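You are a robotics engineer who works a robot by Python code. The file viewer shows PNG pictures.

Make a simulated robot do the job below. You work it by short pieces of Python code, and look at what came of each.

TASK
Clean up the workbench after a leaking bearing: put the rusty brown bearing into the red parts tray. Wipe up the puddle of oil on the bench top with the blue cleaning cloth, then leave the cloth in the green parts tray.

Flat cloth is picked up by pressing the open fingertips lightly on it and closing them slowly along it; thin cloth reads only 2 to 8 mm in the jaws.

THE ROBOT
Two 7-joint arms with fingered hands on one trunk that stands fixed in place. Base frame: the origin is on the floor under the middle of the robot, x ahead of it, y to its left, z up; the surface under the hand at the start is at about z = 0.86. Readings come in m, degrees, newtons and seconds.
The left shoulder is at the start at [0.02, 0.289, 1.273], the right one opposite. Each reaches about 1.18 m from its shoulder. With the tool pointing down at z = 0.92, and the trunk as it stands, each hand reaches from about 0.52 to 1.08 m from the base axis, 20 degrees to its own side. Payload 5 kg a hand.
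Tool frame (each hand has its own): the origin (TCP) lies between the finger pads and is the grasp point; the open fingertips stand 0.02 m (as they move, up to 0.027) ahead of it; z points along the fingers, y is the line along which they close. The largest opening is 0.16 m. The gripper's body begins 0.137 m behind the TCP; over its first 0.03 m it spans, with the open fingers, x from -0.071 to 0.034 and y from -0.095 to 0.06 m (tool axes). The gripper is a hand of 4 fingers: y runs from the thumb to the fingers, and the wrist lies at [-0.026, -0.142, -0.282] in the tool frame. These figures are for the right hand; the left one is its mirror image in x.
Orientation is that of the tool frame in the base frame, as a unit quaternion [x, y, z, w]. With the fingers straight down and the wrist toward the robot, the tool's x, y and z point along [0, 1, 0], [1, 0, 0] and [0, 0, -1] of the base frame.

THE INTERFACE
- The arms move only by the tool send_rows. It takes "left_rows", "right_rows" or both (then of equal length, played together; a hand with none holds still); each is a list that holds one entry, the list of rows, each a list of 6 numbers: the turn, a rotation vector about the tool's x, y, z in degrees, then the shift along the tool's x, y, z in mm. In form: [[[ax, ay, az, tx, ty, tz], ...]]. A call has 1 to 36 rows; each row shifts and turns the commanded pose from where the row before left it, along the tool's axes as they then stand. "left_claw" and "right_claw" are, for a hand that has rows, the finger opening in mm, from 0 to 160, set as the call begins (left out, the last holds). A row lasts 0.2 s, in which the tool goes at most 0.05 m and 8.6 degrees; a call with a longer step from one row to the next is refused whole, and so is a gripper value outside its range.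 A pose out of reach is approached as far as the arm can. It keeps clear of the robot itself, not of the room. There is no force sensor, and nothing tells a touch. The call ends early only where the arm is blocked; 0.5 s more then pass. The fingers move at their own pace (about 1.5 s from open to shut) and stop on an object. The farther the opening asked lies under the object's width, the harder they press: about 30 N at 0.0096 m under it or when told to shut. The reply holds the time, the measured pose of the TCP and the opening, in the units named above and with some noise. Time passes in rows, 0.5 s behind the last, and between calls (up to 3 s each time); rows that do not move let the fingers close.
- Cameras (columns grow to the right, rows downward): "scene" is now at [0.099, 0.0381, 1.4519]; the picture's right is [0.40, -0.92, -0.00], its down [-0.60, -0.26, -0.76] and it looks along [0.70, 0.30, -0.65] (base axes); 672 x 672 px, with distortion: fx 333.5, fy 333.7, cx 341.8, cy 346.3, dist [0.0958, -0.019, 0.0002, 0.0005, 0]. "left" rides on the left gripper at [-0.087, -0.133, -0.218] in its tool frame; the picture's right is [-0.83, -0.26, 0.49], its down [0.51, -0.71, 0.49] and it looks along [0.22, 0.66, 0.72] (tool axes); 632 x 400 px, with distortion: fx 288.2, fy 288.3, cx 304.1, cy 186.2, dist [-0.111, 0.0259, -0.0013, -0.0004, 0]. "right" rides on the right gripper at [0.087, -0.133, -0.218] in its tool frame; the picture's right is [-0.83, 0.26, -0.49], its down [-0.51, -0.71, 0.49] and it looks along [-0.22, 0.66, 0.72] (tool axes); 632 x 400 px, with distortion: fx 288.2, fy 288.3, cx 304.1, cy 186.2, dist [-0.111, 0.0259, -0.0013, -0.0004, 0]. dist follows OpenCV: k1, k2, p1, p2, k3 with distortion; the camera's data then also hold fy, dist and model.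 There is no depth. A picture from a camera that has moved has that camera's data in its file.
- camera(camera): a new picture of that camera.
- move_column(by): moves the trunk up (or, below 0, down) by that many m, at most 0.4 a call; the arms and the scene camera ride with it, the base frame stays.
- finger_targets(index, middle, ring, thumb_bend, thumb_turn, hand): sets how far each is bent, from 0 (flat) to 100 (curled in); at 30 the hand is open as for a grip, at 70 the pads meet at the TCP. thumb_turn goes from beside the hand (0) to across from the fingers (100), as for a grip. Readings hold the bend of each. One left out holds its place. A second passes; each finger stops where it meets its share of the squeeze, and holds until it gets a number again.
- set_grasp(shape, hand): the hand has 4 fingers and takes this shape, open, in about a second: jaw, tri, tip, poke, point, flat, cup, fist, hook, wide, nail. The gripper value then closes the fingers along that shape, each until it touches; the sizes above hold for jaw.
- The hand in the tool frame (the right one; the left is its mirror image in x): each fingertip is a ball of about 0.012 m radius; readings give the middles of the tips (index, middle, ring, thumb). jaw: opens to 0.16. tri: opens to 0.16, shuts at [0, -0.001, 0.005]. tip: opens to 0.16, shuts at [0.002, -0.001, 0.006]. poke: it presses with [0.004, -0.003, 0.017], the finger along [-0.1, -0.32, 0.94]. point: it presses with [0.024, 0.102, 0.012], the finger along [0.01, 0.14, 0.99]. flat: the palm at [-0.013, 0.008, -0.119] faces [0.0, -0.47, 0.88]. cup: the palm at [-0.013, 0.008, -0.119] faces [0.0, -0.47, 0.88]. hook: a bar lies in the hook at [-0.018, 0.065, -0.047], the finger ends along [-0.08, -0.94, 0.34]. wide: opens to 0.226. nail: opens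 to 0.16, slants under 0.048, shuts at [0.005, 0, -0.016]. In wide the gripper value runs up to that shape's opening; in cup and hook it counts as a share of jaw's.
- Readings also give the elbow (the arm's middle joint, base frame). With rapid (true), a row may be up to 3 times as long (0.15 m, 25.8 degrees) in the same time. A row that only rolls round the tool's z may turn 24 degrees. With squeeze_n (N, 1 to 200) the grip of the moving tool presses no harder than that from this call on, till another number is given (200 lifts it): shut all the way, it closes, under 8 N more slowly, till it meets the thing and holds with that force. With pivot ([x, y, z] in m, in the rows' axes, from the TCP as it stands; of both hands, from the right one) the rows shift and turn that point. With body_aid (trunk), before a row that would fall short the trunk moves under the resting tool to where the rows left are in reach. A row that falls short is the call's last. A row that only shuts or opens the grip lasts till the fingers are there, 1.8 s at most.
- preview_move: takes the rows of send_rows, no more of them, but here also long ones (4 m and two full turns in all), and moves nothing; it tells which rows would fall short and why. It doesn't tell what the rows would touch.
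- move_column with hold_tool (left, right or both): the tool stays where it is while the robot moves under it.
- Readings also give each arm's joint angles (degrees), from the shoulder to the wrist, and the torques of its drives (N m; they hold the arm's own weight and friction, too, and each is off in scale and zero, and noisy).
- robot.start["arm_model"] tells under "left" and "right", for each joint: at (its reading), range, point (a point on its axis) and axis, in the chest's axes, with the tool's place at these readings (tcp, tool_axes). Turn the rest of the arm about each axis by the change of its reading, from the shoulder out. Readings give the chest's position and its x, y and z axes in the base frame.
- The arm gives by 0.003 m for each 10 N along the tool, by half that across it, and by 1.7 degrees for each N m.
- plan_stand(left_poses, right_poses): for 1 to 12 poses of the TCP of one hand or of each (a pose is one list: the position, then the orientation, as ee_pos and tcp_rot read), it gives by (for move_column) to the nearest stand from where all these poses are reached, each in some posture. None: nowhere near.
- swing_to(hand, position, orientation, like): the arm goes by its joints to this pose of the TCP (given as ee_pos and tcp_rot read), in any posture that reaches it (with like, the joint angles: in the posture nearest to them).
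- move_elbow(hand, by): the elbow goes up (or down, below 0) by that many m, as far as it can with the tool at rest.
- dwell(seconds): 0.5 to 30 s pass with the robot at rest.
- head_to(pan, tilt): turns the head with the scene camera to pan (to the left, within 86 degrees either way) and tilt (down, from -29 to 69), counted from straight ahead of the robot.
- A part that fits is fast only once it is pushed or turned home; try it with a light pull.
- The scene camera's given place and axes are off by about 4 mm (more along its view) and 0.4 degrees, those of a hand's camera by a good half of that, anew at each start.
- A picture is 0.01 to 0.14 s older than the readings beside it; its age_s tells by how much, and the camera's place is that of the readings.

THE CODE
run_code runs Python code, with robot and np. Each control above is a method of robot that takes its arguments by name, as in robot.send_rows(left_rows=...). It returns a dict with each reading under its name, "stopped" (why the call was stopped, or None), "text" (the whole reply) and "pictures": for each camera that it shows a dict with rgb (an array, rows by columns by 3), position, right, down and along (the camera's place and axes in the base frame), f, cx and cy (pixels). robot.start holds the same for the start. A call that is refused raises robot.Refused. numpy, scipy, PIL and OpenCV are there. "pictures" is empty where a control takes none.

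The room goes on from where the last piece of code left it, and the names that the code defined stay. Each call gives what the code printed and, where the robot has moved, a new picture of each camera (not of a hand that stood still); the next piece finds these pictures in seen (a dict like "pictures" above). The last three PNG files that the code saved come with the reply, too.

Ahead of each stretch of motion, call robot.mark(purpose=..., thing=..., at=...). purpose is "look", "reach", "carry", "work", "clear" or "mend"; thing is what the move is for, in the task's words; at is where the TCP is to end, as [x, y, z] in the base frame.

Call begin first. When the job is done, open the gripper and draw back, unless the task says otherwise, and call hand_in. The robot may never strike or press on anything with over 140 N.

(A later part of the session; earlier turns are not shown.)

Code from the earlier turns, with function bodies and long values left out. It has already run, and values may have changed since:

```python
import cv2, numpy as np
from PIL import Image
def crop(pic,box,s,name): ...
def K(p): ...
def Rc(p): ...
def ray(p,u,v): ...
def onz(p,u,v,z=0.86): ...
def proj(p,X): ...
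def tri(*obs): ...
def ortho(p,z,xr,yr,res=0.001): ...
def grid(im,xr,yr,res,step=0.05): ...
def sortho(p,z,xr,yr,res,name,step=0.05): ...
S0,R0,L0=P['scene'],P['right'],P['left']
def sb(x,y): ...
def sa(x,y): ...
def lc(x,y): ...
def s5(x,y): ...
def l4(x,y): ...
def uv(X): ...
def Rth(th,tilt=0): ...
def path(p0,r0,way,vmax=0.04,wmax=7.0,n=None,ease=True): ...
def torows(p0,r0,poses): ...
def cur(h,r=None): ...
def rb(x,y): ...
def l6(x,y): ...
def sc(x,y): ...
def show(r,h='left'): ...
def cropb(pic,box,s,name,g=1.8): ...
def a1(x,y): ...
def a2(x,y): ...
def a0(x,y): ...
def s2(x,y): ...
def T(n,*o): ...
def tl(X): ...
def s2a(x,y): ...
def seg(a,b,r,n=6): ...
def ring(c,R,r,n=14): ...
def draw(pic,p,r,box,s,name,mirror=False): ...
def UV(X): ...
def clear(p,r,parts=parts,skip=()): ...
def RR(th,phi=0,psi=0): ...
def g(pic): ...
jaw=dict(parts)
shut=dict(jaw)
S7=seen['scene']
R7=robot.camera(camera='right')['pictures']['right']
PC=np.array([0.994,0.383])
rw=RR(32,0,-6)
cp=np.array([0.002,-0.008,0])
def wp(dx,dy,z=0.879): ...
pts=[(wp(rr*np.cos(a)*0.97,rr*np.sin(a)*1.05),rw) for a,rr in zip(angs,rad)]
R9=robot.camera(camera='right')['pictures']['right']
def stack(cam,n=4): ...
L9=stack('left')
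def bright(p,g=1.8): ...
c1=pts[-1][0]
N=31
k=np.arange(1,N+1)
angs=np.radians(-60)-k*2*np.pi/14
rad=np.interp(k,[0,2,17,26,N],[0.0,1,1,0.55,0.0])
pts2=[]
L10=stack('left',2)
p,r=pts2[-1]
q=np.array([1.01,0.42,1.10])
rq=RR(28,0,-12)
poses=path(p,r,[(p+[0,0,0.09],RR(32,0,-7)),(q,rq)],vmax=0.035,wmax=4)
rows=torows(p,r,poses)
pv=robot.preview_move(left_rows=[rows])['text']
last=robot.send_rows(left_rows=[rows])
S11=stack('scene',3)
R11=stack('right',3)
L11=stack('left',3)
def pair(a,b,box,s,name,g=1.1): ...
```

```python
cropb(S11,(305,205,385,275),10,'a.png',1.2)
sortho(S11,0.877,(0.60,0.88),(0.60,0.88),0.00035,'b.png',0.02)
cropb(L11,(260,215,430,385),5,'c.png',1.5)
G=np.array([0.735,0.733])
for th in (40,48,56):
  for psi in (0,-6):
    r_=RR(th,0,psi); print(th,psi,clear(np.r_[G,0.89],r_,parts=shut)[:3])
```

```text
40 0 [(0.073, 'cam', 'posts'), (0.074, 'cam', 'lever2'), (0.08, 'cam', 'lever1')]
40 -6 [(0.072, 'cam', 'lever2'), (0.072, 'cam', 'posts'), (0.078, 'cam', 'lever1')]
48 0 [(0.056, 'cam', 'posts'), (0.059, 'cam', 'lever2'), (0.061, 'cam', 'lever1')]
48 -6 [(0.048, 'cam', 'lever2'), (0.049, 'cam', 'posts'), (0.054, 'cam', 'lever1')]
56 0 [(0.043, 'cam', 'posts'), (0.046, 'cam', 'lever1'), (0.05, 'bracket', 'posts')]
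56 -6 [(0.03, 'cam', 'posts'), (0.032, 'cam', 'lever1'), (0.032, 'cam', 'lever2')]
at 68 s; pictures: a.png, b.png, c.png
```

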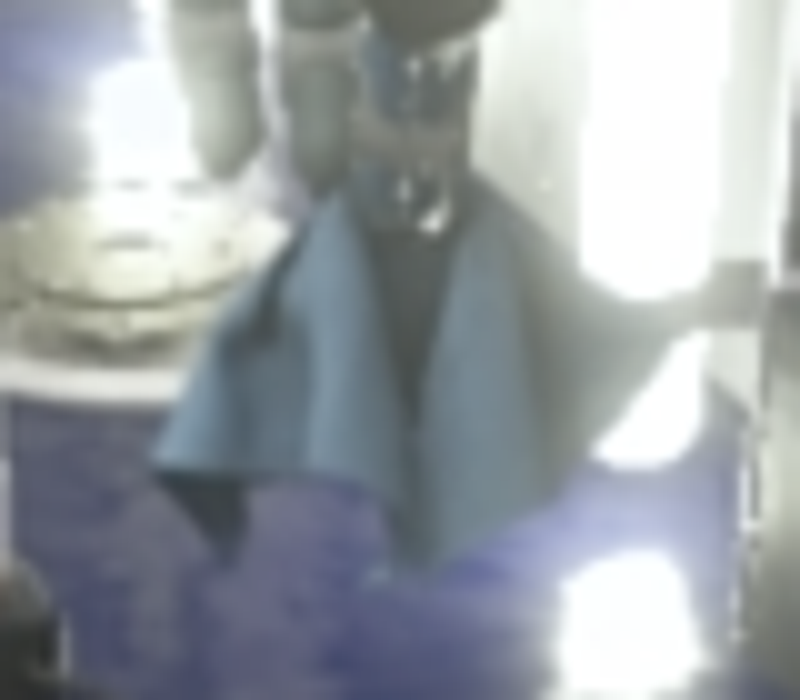

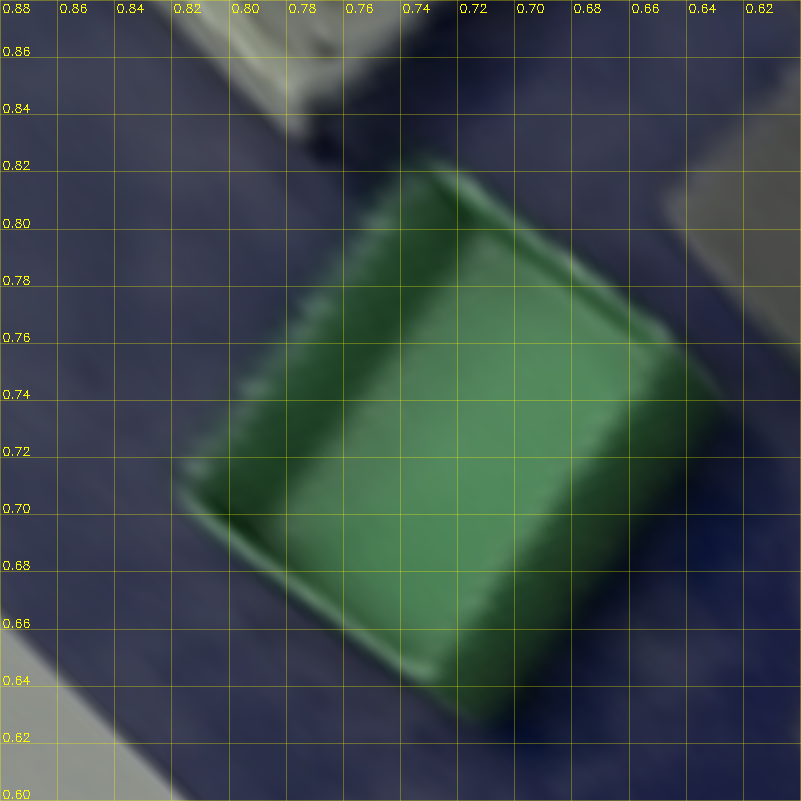

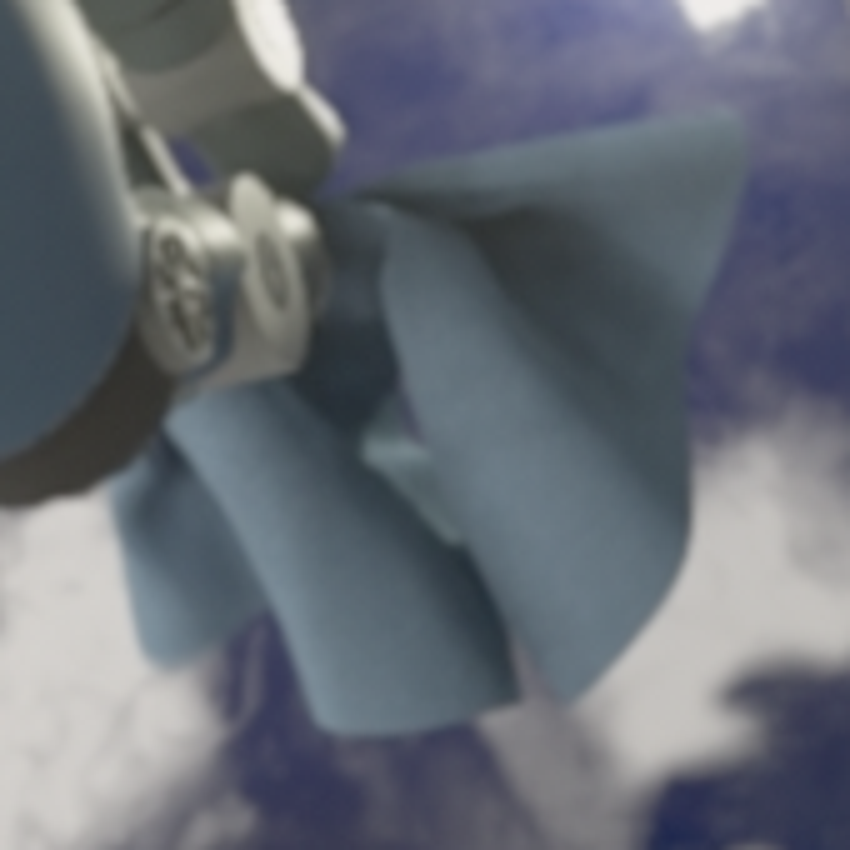

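```python
clothp={'cloth':np.array(seg([-0.06,0,0.075],[0.06,0,0.075],0.035)+seg([-0.04,-0.02,0.115],[0.05,0.02,0.115],0.03))}
p,r=cur('left')
rG=RR(52,0,-3); pG=np.r_[G,1.025]-rG.apply([0,-0.008,0])*[1,1,0]
way=[([0.995,0.55,1.165],RR(35,0,-22)),([0.89,0.705,1.155],RR(45,0,-14)),([0.77,0.745,1.10],rG),(pG,rG)]
poses=path(p,r,way,vmax=0.04,wmax=5)
print(len(poses),min(clear(*x,parts=shut)[0] for x in poses))
def yaw_only(r_):
    x=r_.apply([1,0,0]); return Rth(np.degrees(np.arctan2(-x[0],x[1])))
print(min(clear(x[0],yaw_only(x[1]),parts=clothp)[0] for x in poses))
rows=torows(p,r,poses)
pv=robot.preview_move(left_rows=[torows(p,r,poses+[(pG-[0,0,0.14],rG)])])['text'];print(pv)
assert pv.startswith('every row')
robot.mark(purpose='carry',thing='blue cleaning cloth',at=pG.round(4).tolist())
last=robot.send_rows(left_rows=[rows])
show(last);print(pG)
S12=stack('scene',2);L12=stack('left',2)
cropb(S12,(165,235,275,345),9,'a.png',1.2); cropb(L12,(220,200,450,400),4,'b.png',1.5)
```

```text
16 (0.095, 'thumb2', 'col')
(0.042, 'cloth', 'base')
every row is in reach
left fingertips at the last pose, as now bent (base frame): [[0.751, 0.734, 0.878], [0.725, 0.749, 0.881], [0.705, 0.772, 0.883], [0.728, 0.723, 0.881]]
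None 71.6 [0.7397, 0.7393, 1.0247] [0.325, 0.945, 0.024, 0.009] w 0.0006 [71.0, 72.0, 71.0, 64.0, 100.0]
 tips [[-0.0112, 0.0021, 0.0056], [0.0186, -0.0014, 0.0031], [0.0479, 0.005, 0.0012], [-0.0002, -0.0203, 0.0026]]
 q [139.2, 28.0, -14.1, 84.2, -70.9, -23.9, 80.0]  tq [44.11, -20.41, 3.22, -19.05, -1.34, 1.0, 0.38] elbow [0.3027, 0.5084, 1.546]
[0.73991854 0.73929545 1.025     ]
at 73 s; pictures: scene, left, a.png, b.png
```

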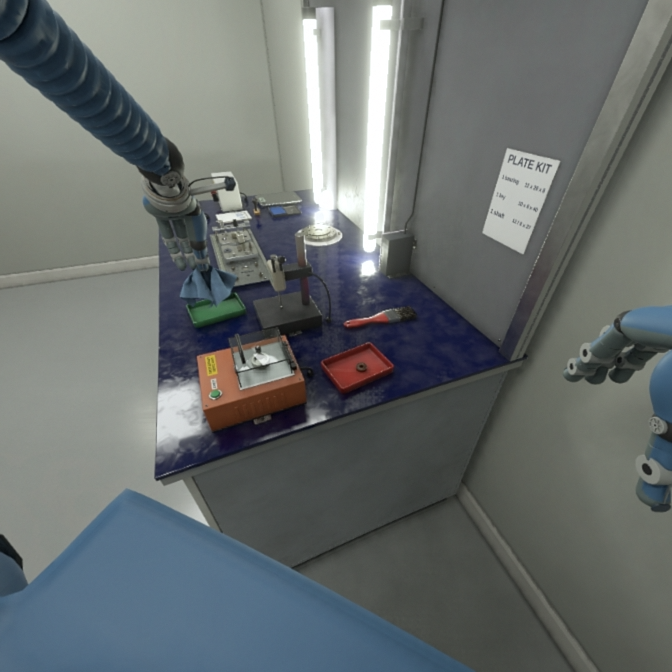

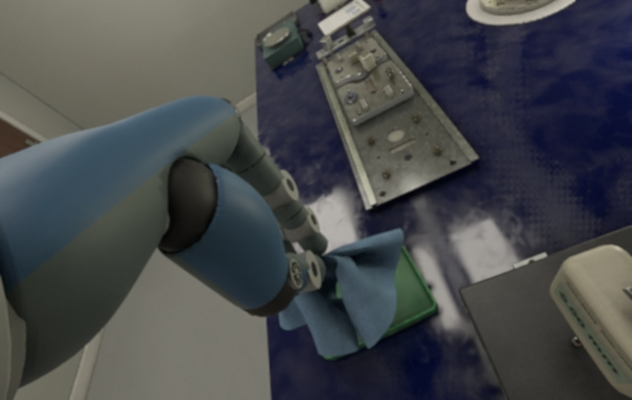

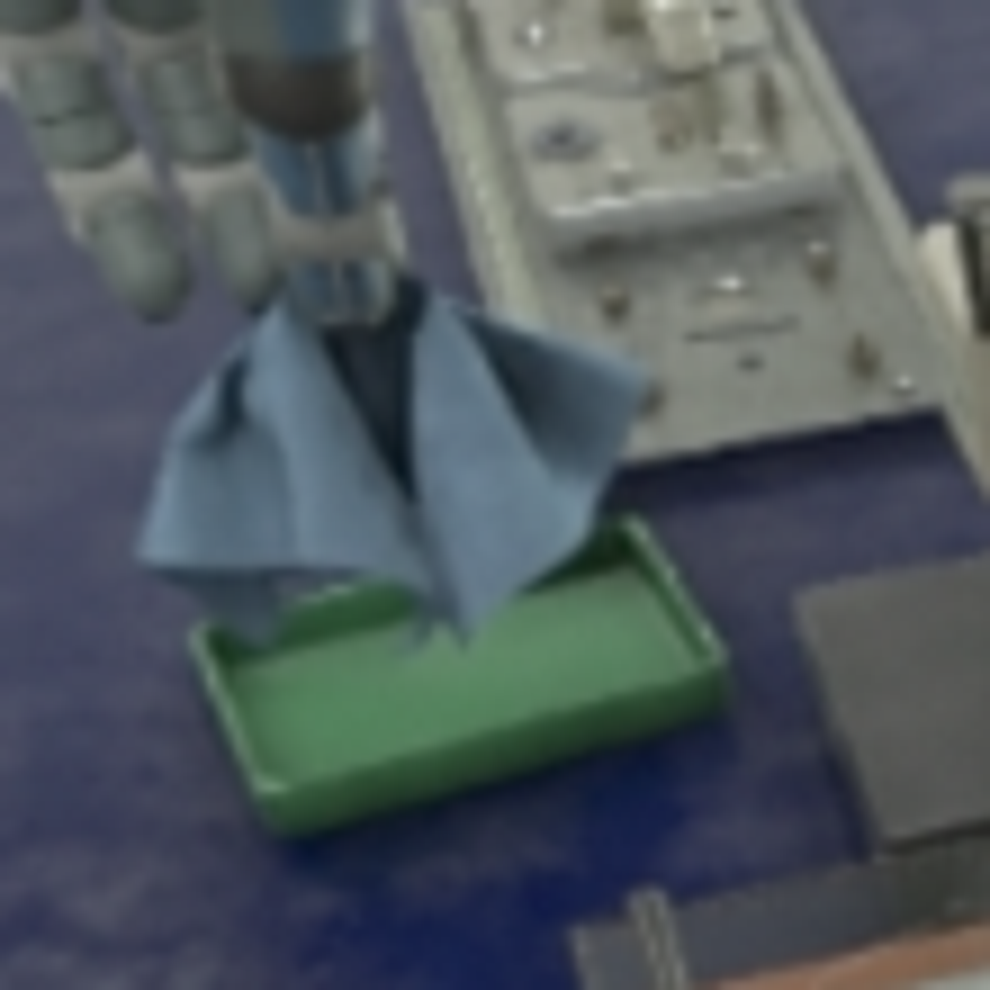

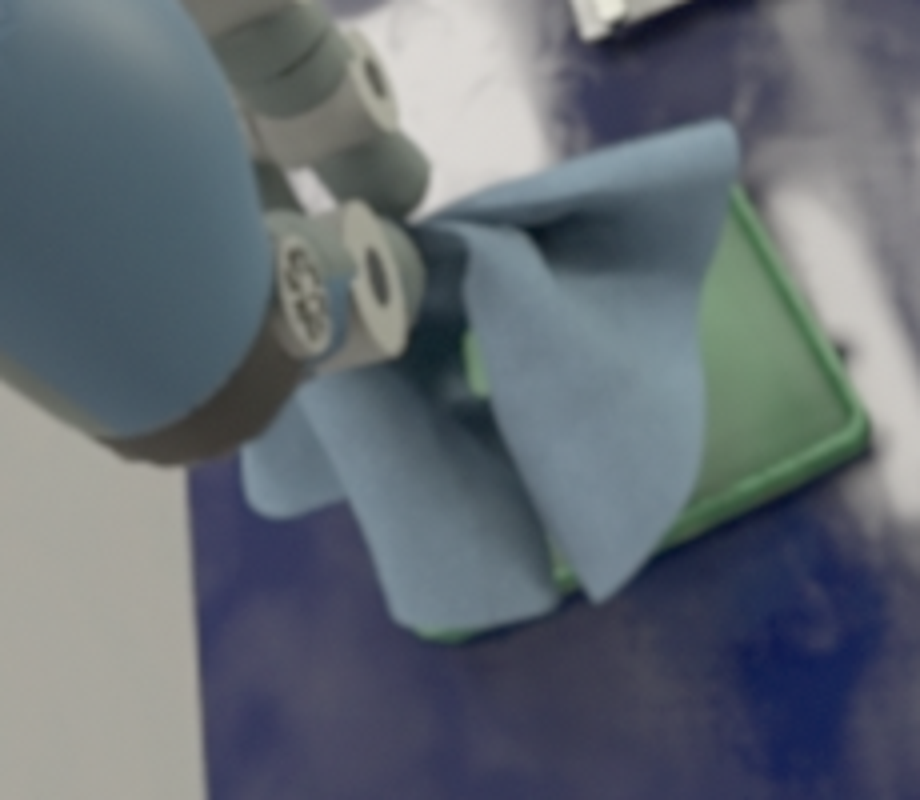

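```python
def s9(x,y): return (S12,165+x/9-.5,235+y/9-.5)
def l12(x,y): return (L12,220+x/4-.5,200+y/4-.5)
ex=np.array([-0.827,0.562,0]); ey=np.array([0.562,0.827,0])
def tr(X): d=X-np.r_[G,0]; return np.round([d@ex,d@ey,X[2]],3)
for n,a,b in [('c1',(465,640),(598,603)),('c2',(415,650),(556,603)),('lw',(138,558),(262,512)),('rw',(655,378),(730,125)),('lf',(305,568),(405,625)),('rf',(575,550),(695,480)),('traycorner',(725,655),(866,420))]:
    X,e=tri(s9(*a),l12(*b)); print(n,X,tr(X),e)
print('far-left corner',[tr(onz(*s9(262,645),z=z)) for z in (0.88,0.89,0.90)])
print('rim',[tr(onz(*s9(*q),z=0.877)) for q in [(725,655),(630,515),(192,635),(268,800)]])
print('rim L',[tr(onz(*l12(*q),z=0.878)) for q in [(866,420),(737,188),(440,640),(680,535)]])
```

```text
c1 [0.6881 0.6789 0.9209] [ 0.008 -0.071  0.921] [0.0004, 0.0004]
c2 [0.6809 0.691  0.9179] [ 0.021 -0.065  0.918] [0.0011, 0.0011]
lw [0.6577 0.7667 0.9448] [ 0.083 -0.016  0.945] [0.0008, 0.0008]
rw [0.813  0.6951 0.9458] [-0.086  0.012  0.946] [0.0011, 0.0011]
lf [0.6616 0.7055 0.9556] [ 0.045 -0.064  0.956] [0.0008, 0.0008]
rf [0.7275 0.6658 0.9347] [-0.032 -0.06   0.935] [0.0016, 0.0016]
traycorner [0.766  0.6494 0.8755] [-0.073 -0.052  0.876] [0.0006, 0.0006]
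far-left corner [array([0.055, 0.027, 0.88 ]), array([0.057, 0.01 , 0.89 ]), array([ 0.058, -0.007,  0.9  ])]
rim [array([-0.073, -0.054,  0.877]), array([-0.076,  0.049,  0.877]), array([0.073, 0.05 , 0.877]), array([ 0.076, -0.058,  0.877])]
rim L [array([-0.072, -0.052,  0.878]), array([-0.077,  0.028,  0.878]), array([ 0.071, -0.051,  0.878]), array([-0.01 , -0.055,  0.878])]
at 73 s; pictures: none, as the robot has not moved
```

```python
p,r=cur('left')
seq=[(0.007,-0.010),(0.018,-0.023),(0.029,-0.036),(0.032,-0.05),(0.030,-0.068),(0.024,-0.087),(0.017,-0.105),(0.012,-0.120),(0.009,-0.131)]
poses=[(p+ey*a+[0,0,b],r) for a,b in seq]
print(min(clear(*x,parts=shut)[0] for x in poses))
robot.mark(purpose='carry',thing='blue cleaning cloth',at=poses[-1][0].round(4).tolist())
last=robot.send_rows(left_rows=[torows(p,r,poses)])
show(last);print(poses[-1][0])
S13=stack('scene',2);L13=stack('left',2)
cropb(S13,(165,255,275,345),9,'a.png',1.2); cropb(L13,(200,150,470,400),4,'b.png',1.5)
```

```text
(0.049, 'cam', 'posts')
None 75.8 [0.7461, 0.7466, 0.8927] [0.325, 0.945, 0.023, 0.007] w 0.0006 [71.0, 72.0, 71.0, 64.0, 100.0]
 tips [[-0.0112, 0.0021, 0.0056], [0.0186, -0.0014, 0.0031], [0.0479, 0.005, 0.0012], [-0.0002, -0.0203, 0.0026]]
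 q [122.5, 22.3, -20.2, 80.4, -76.2, -10.1, 97.5]  tq [47.17, -13.91, -3.08, -17.68, -0.43, -0.15, 0.31] elbow [0.3813, 0.4693, 1.4669]
[0.744758 0.746743 0.8937  ]
at 76 s; pictures: scene, left, a.png, b.png
```

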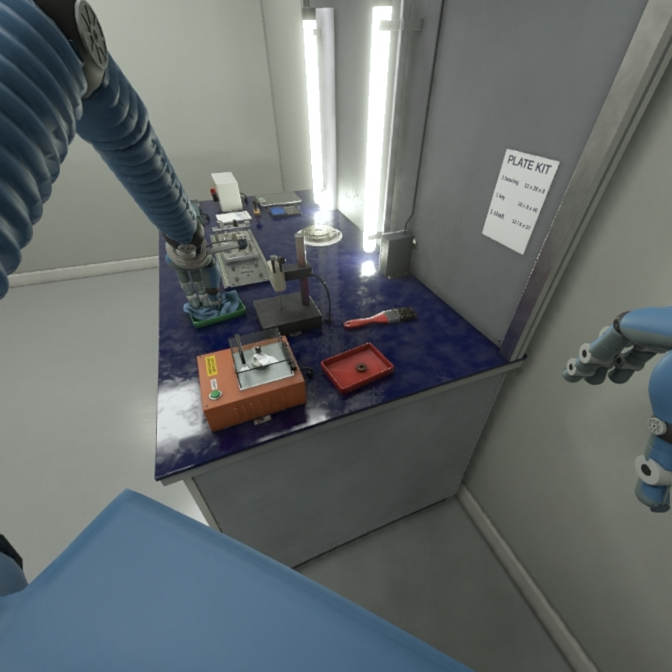

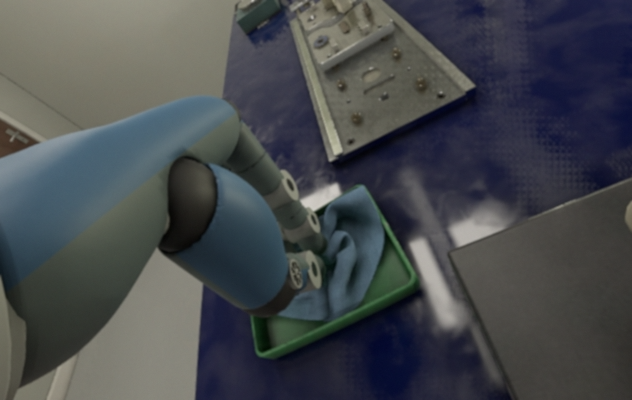

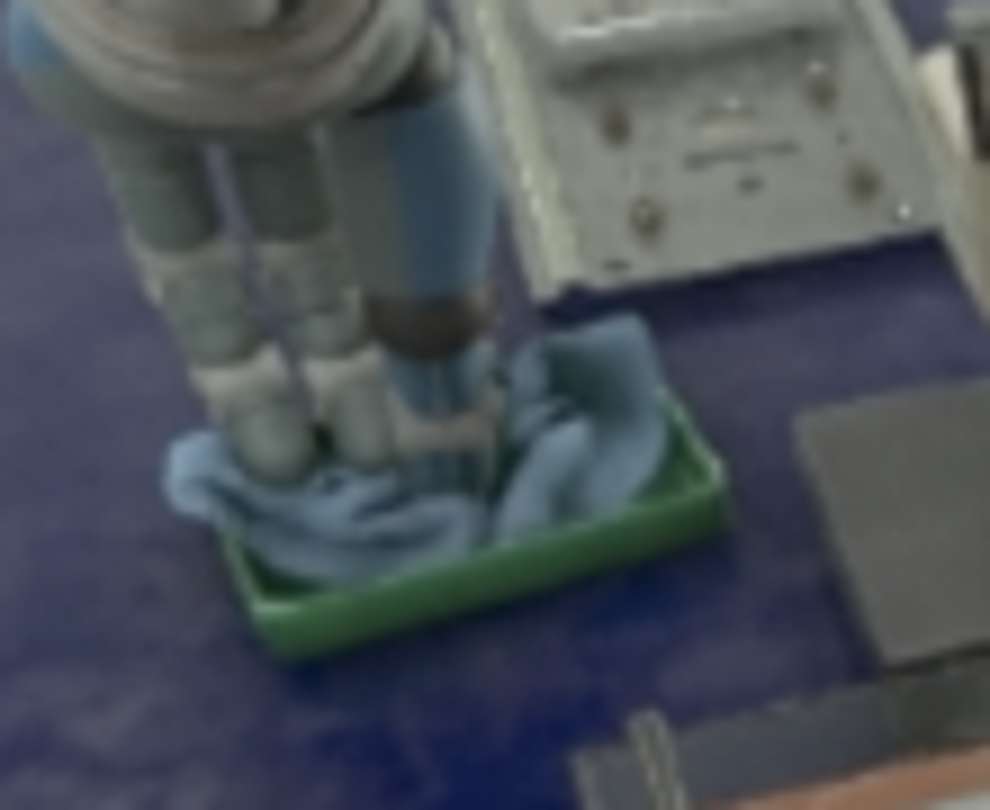

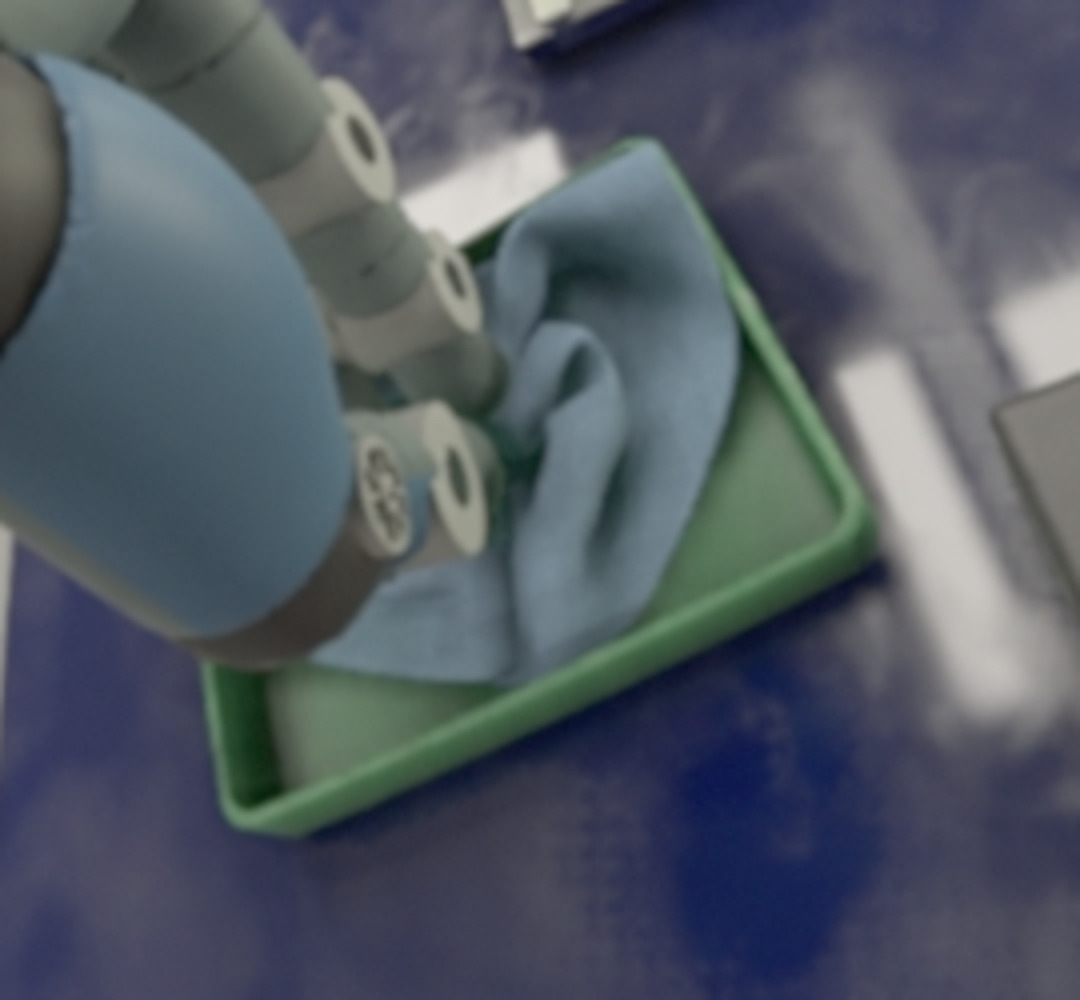

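```python
p,r=cur('left')
zs=[0,0,0.006,0.018,0.036,0.058,0.078,0.09]
robot.mark(purpose='clear',thing='blue cleaning cloth',at=(p+[0,0,0.09]).round(4).tolist())
last=robot.send_rows(left_rows=[torows(p,r,[(p+[0,0,z],r) for z in zs])],left_claw=30)
show(last)
S14=stack('scene',2);L14=stack('left',2)
cropb(S14,(165,245,275,345),9,'a.png',1.2); cropb(L14,(200,150,470,400),4,'b.png',1.5)
```

```text
None 79.4 [0.7448, 0.7463, 0.9823] [0.325, 0.945, 0.023, 0.007] w 0.0294 [62.0, 62.0, 63.0, 63.0, 100.0]
 tips [[-0.0113, 0.0267, 0.0068], [0.0201, 0.0283, 0.0054], [0.0476, 0.0282, 0.0005], [0.0, -0.0288, 0.0052]]
 q [134.3, 27.4, -14.9, 82.6, -71.7, -20.4, 83.0]  tq [45.72, -18.55, 2.8, -19.36, -1.01, 0.49, 0.24] elbow [0.322, 0.5032, 1.5221]
at 79 s; pictures: scene, left, a.png, b.png
```

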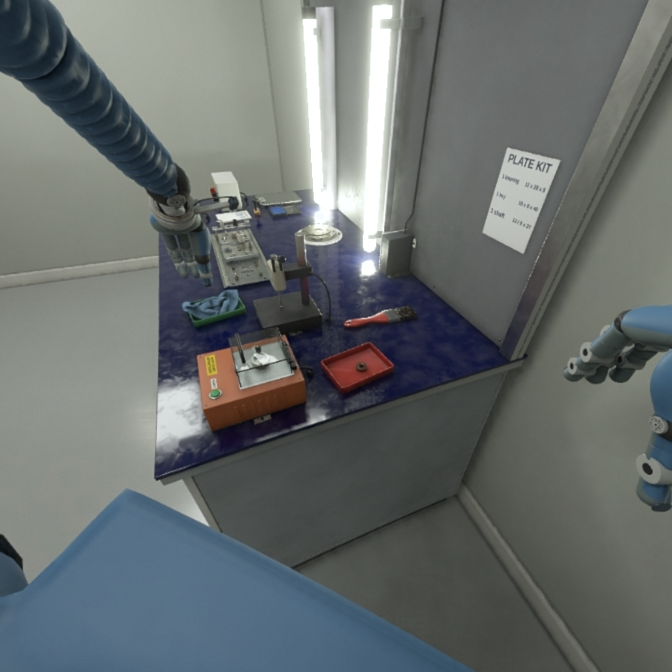

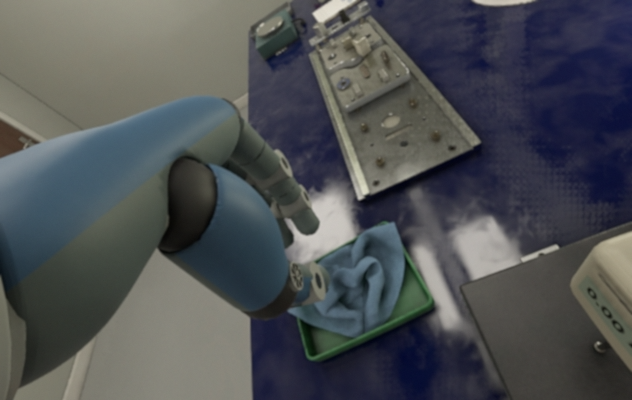

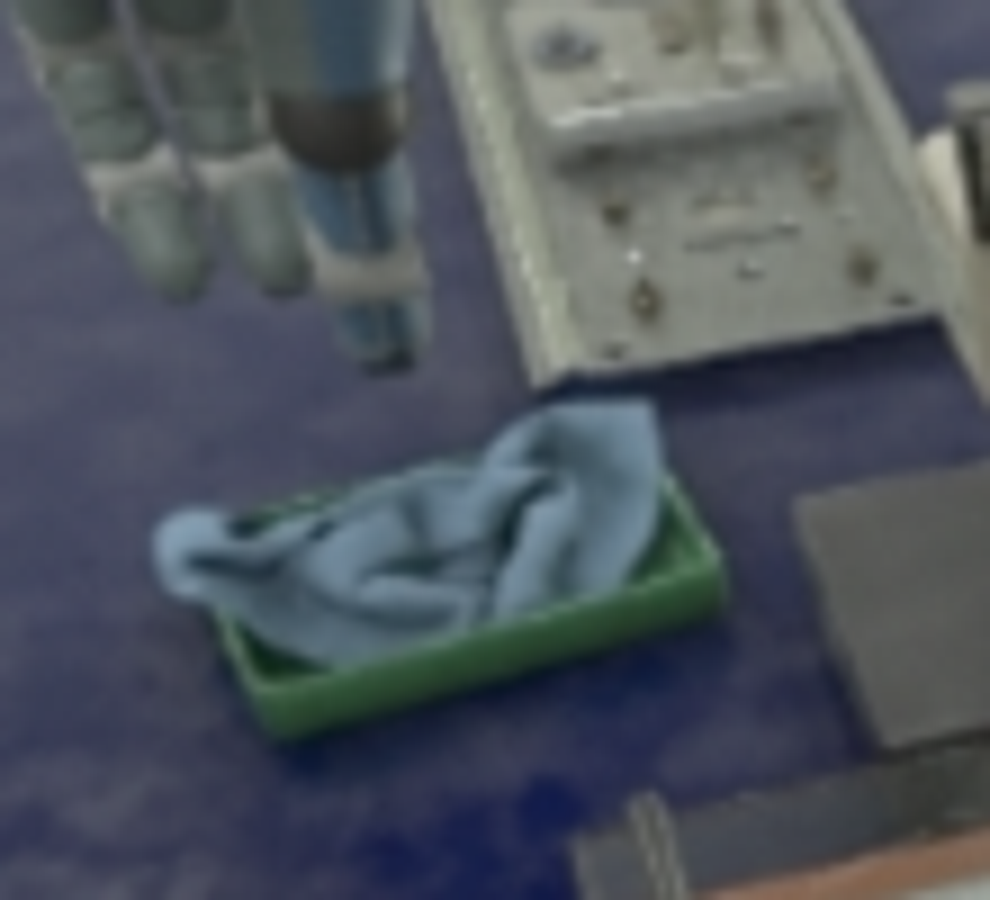

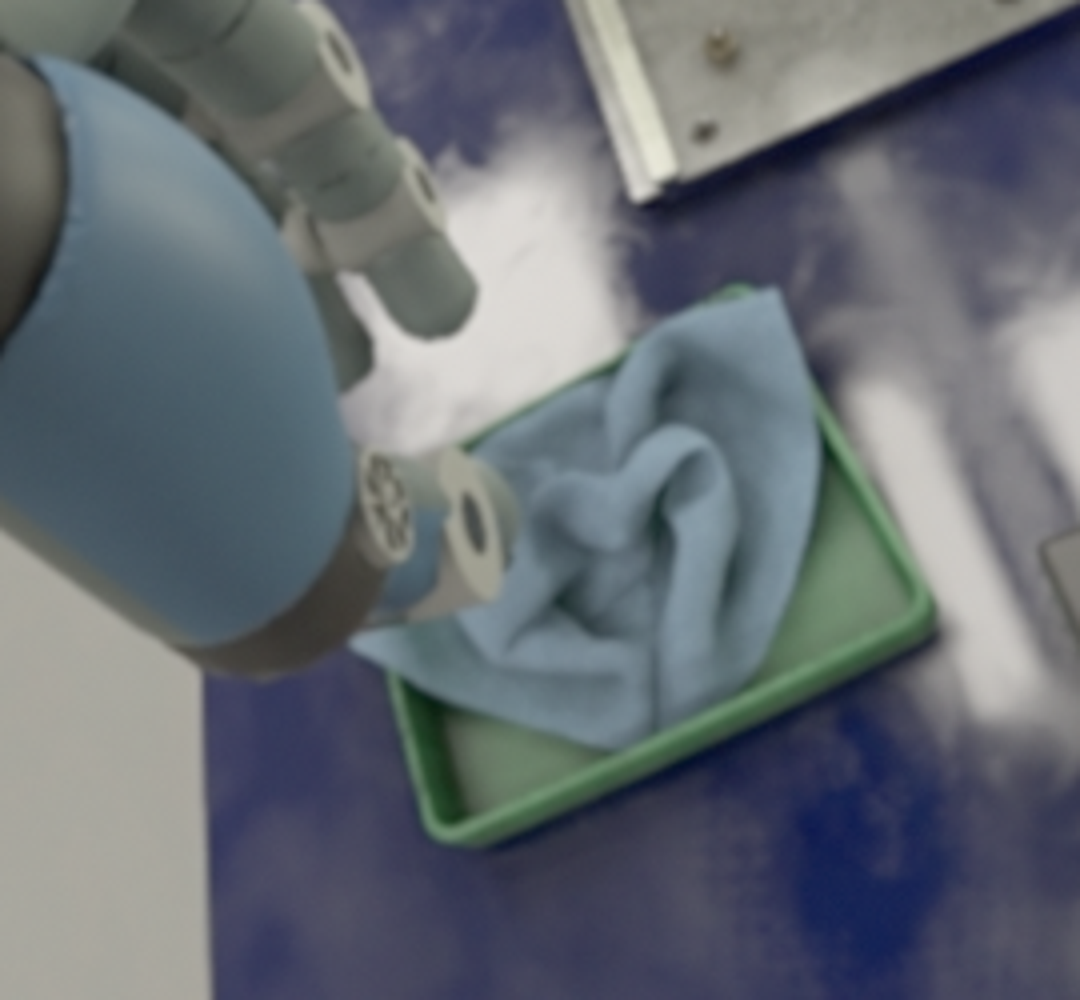

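```python
p,r=cur('left')
q=np.array([0.62,0.72,1.11])
poses=path(p,r,[([0.715,0.745,1.05],RR(48,0,-2)),(q,RR(35))],vmax=0.04,wmax=6)
print(min(clear(*x,parts=jaw)[0] for x in poses))
robot.mark(purpose='clear',thing='blue cleaning cloth',at=q.tolist())
last=robot.send_rows(left_rows=[torows(p,r,poses)],left_claw=160)
show(last)
S15=stack('scene',3);R15=stack('right',2)
pair(S0,S15,(170,250,440,420),4,'a.png')
cropb(R15,(60,0,300,120),5,'b.png',1.3)
```

```text
(0.119, 'cam', 'lever2')
None 81.7 [0.6185, 0.7192, 1.1099] [0.46, 0.888, 0.002, 0.001] w 0.1575 [31.0, 30.0, 30.0, 30.0, 97.0]
 tips [[-0.0106, 0.0928, 0.0047], [0.02, 0.092, 0.0059], [0.0495, 0.0926, 0.0006], [0.0001, -0.0929, 0.0028]]
 q [167.2, 38.3, -19.6, 101.3, -72.7, -26.2, 54.3]  tq [31.07, -29.57, 13.25, -17.36, -1.14, 2.38, 0.28] elbow [0.1282, 0.5756, 1.5997]
at 82 s; pictures: scene, left, a.png, b.png
```

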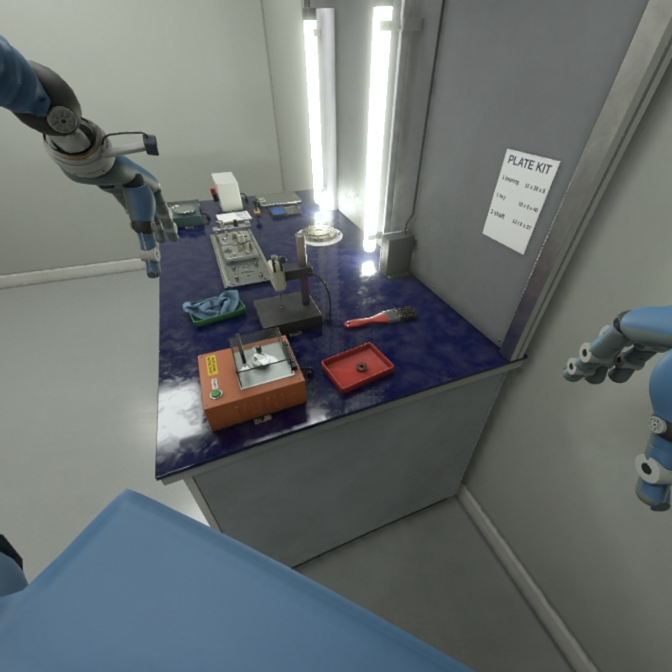

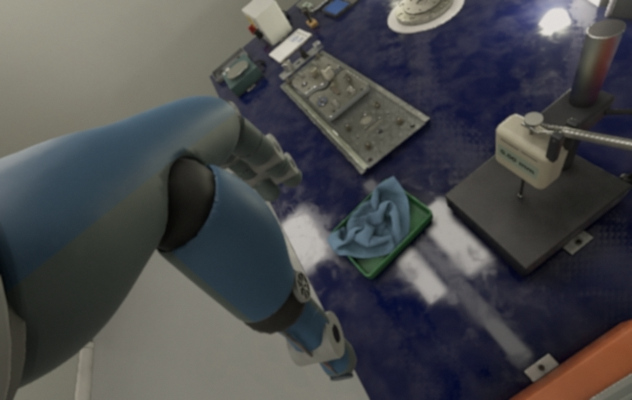

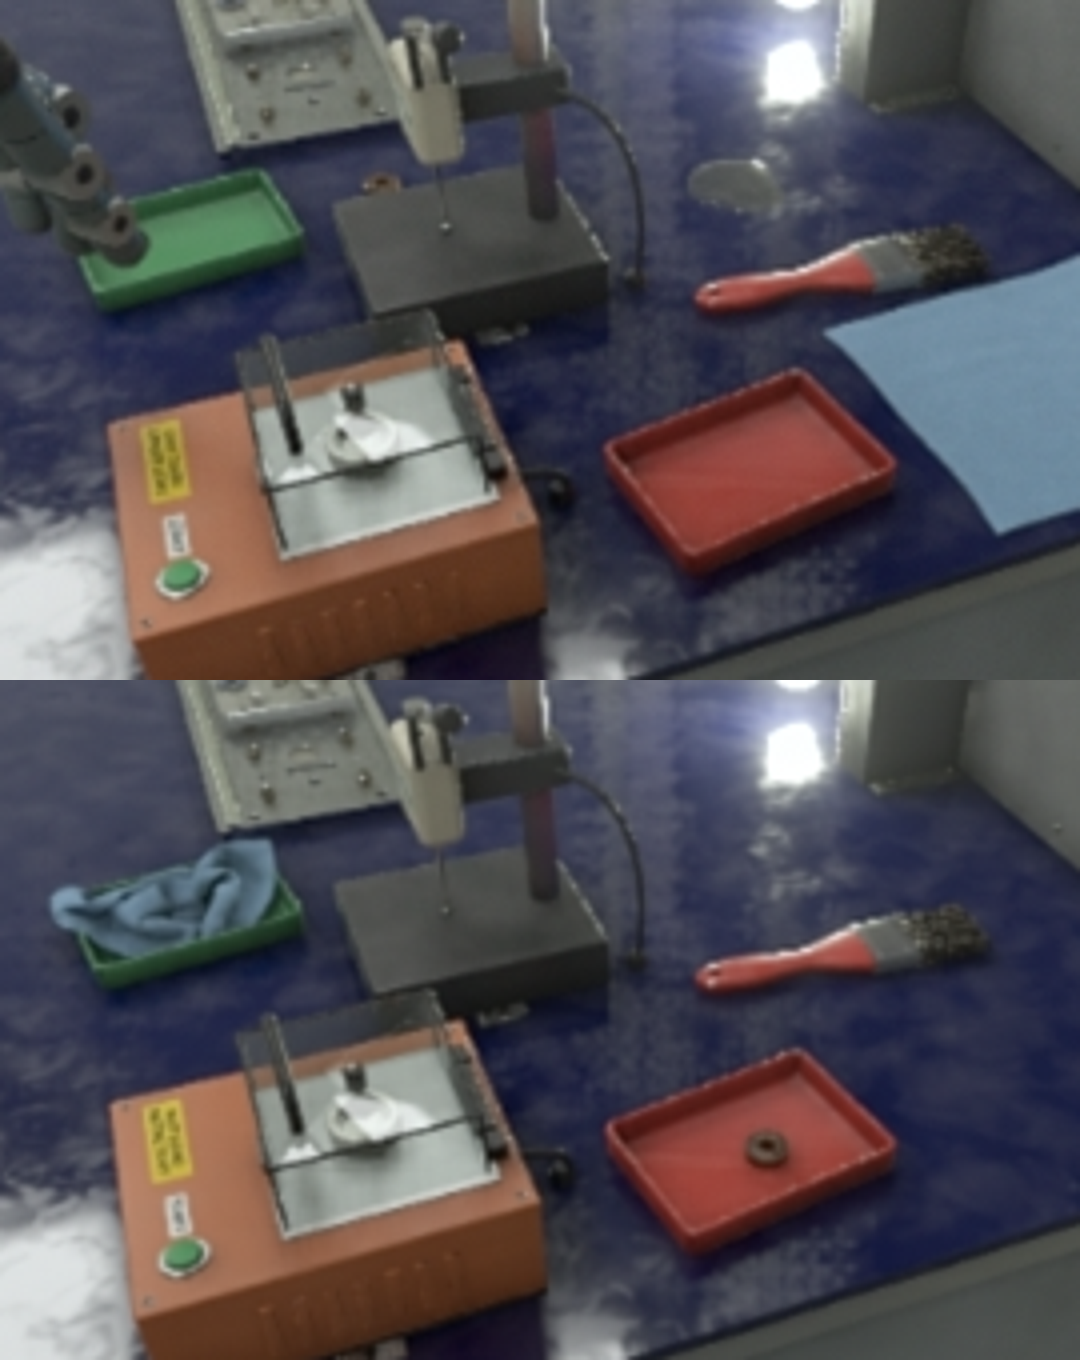

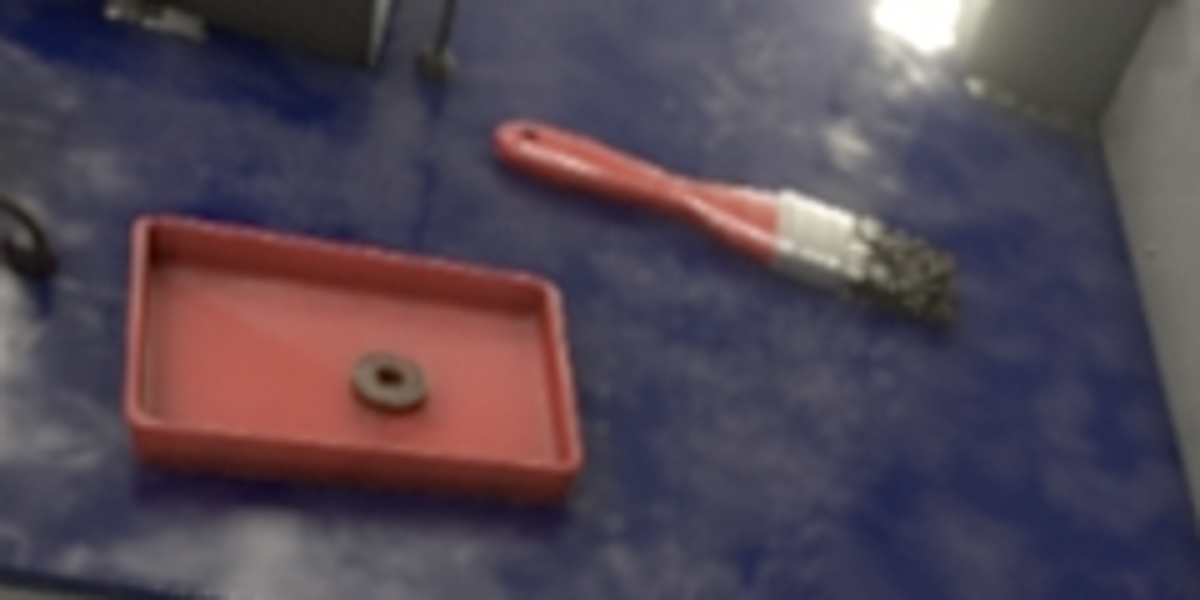

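Request:
hand_in()

```text
Handed in.
```

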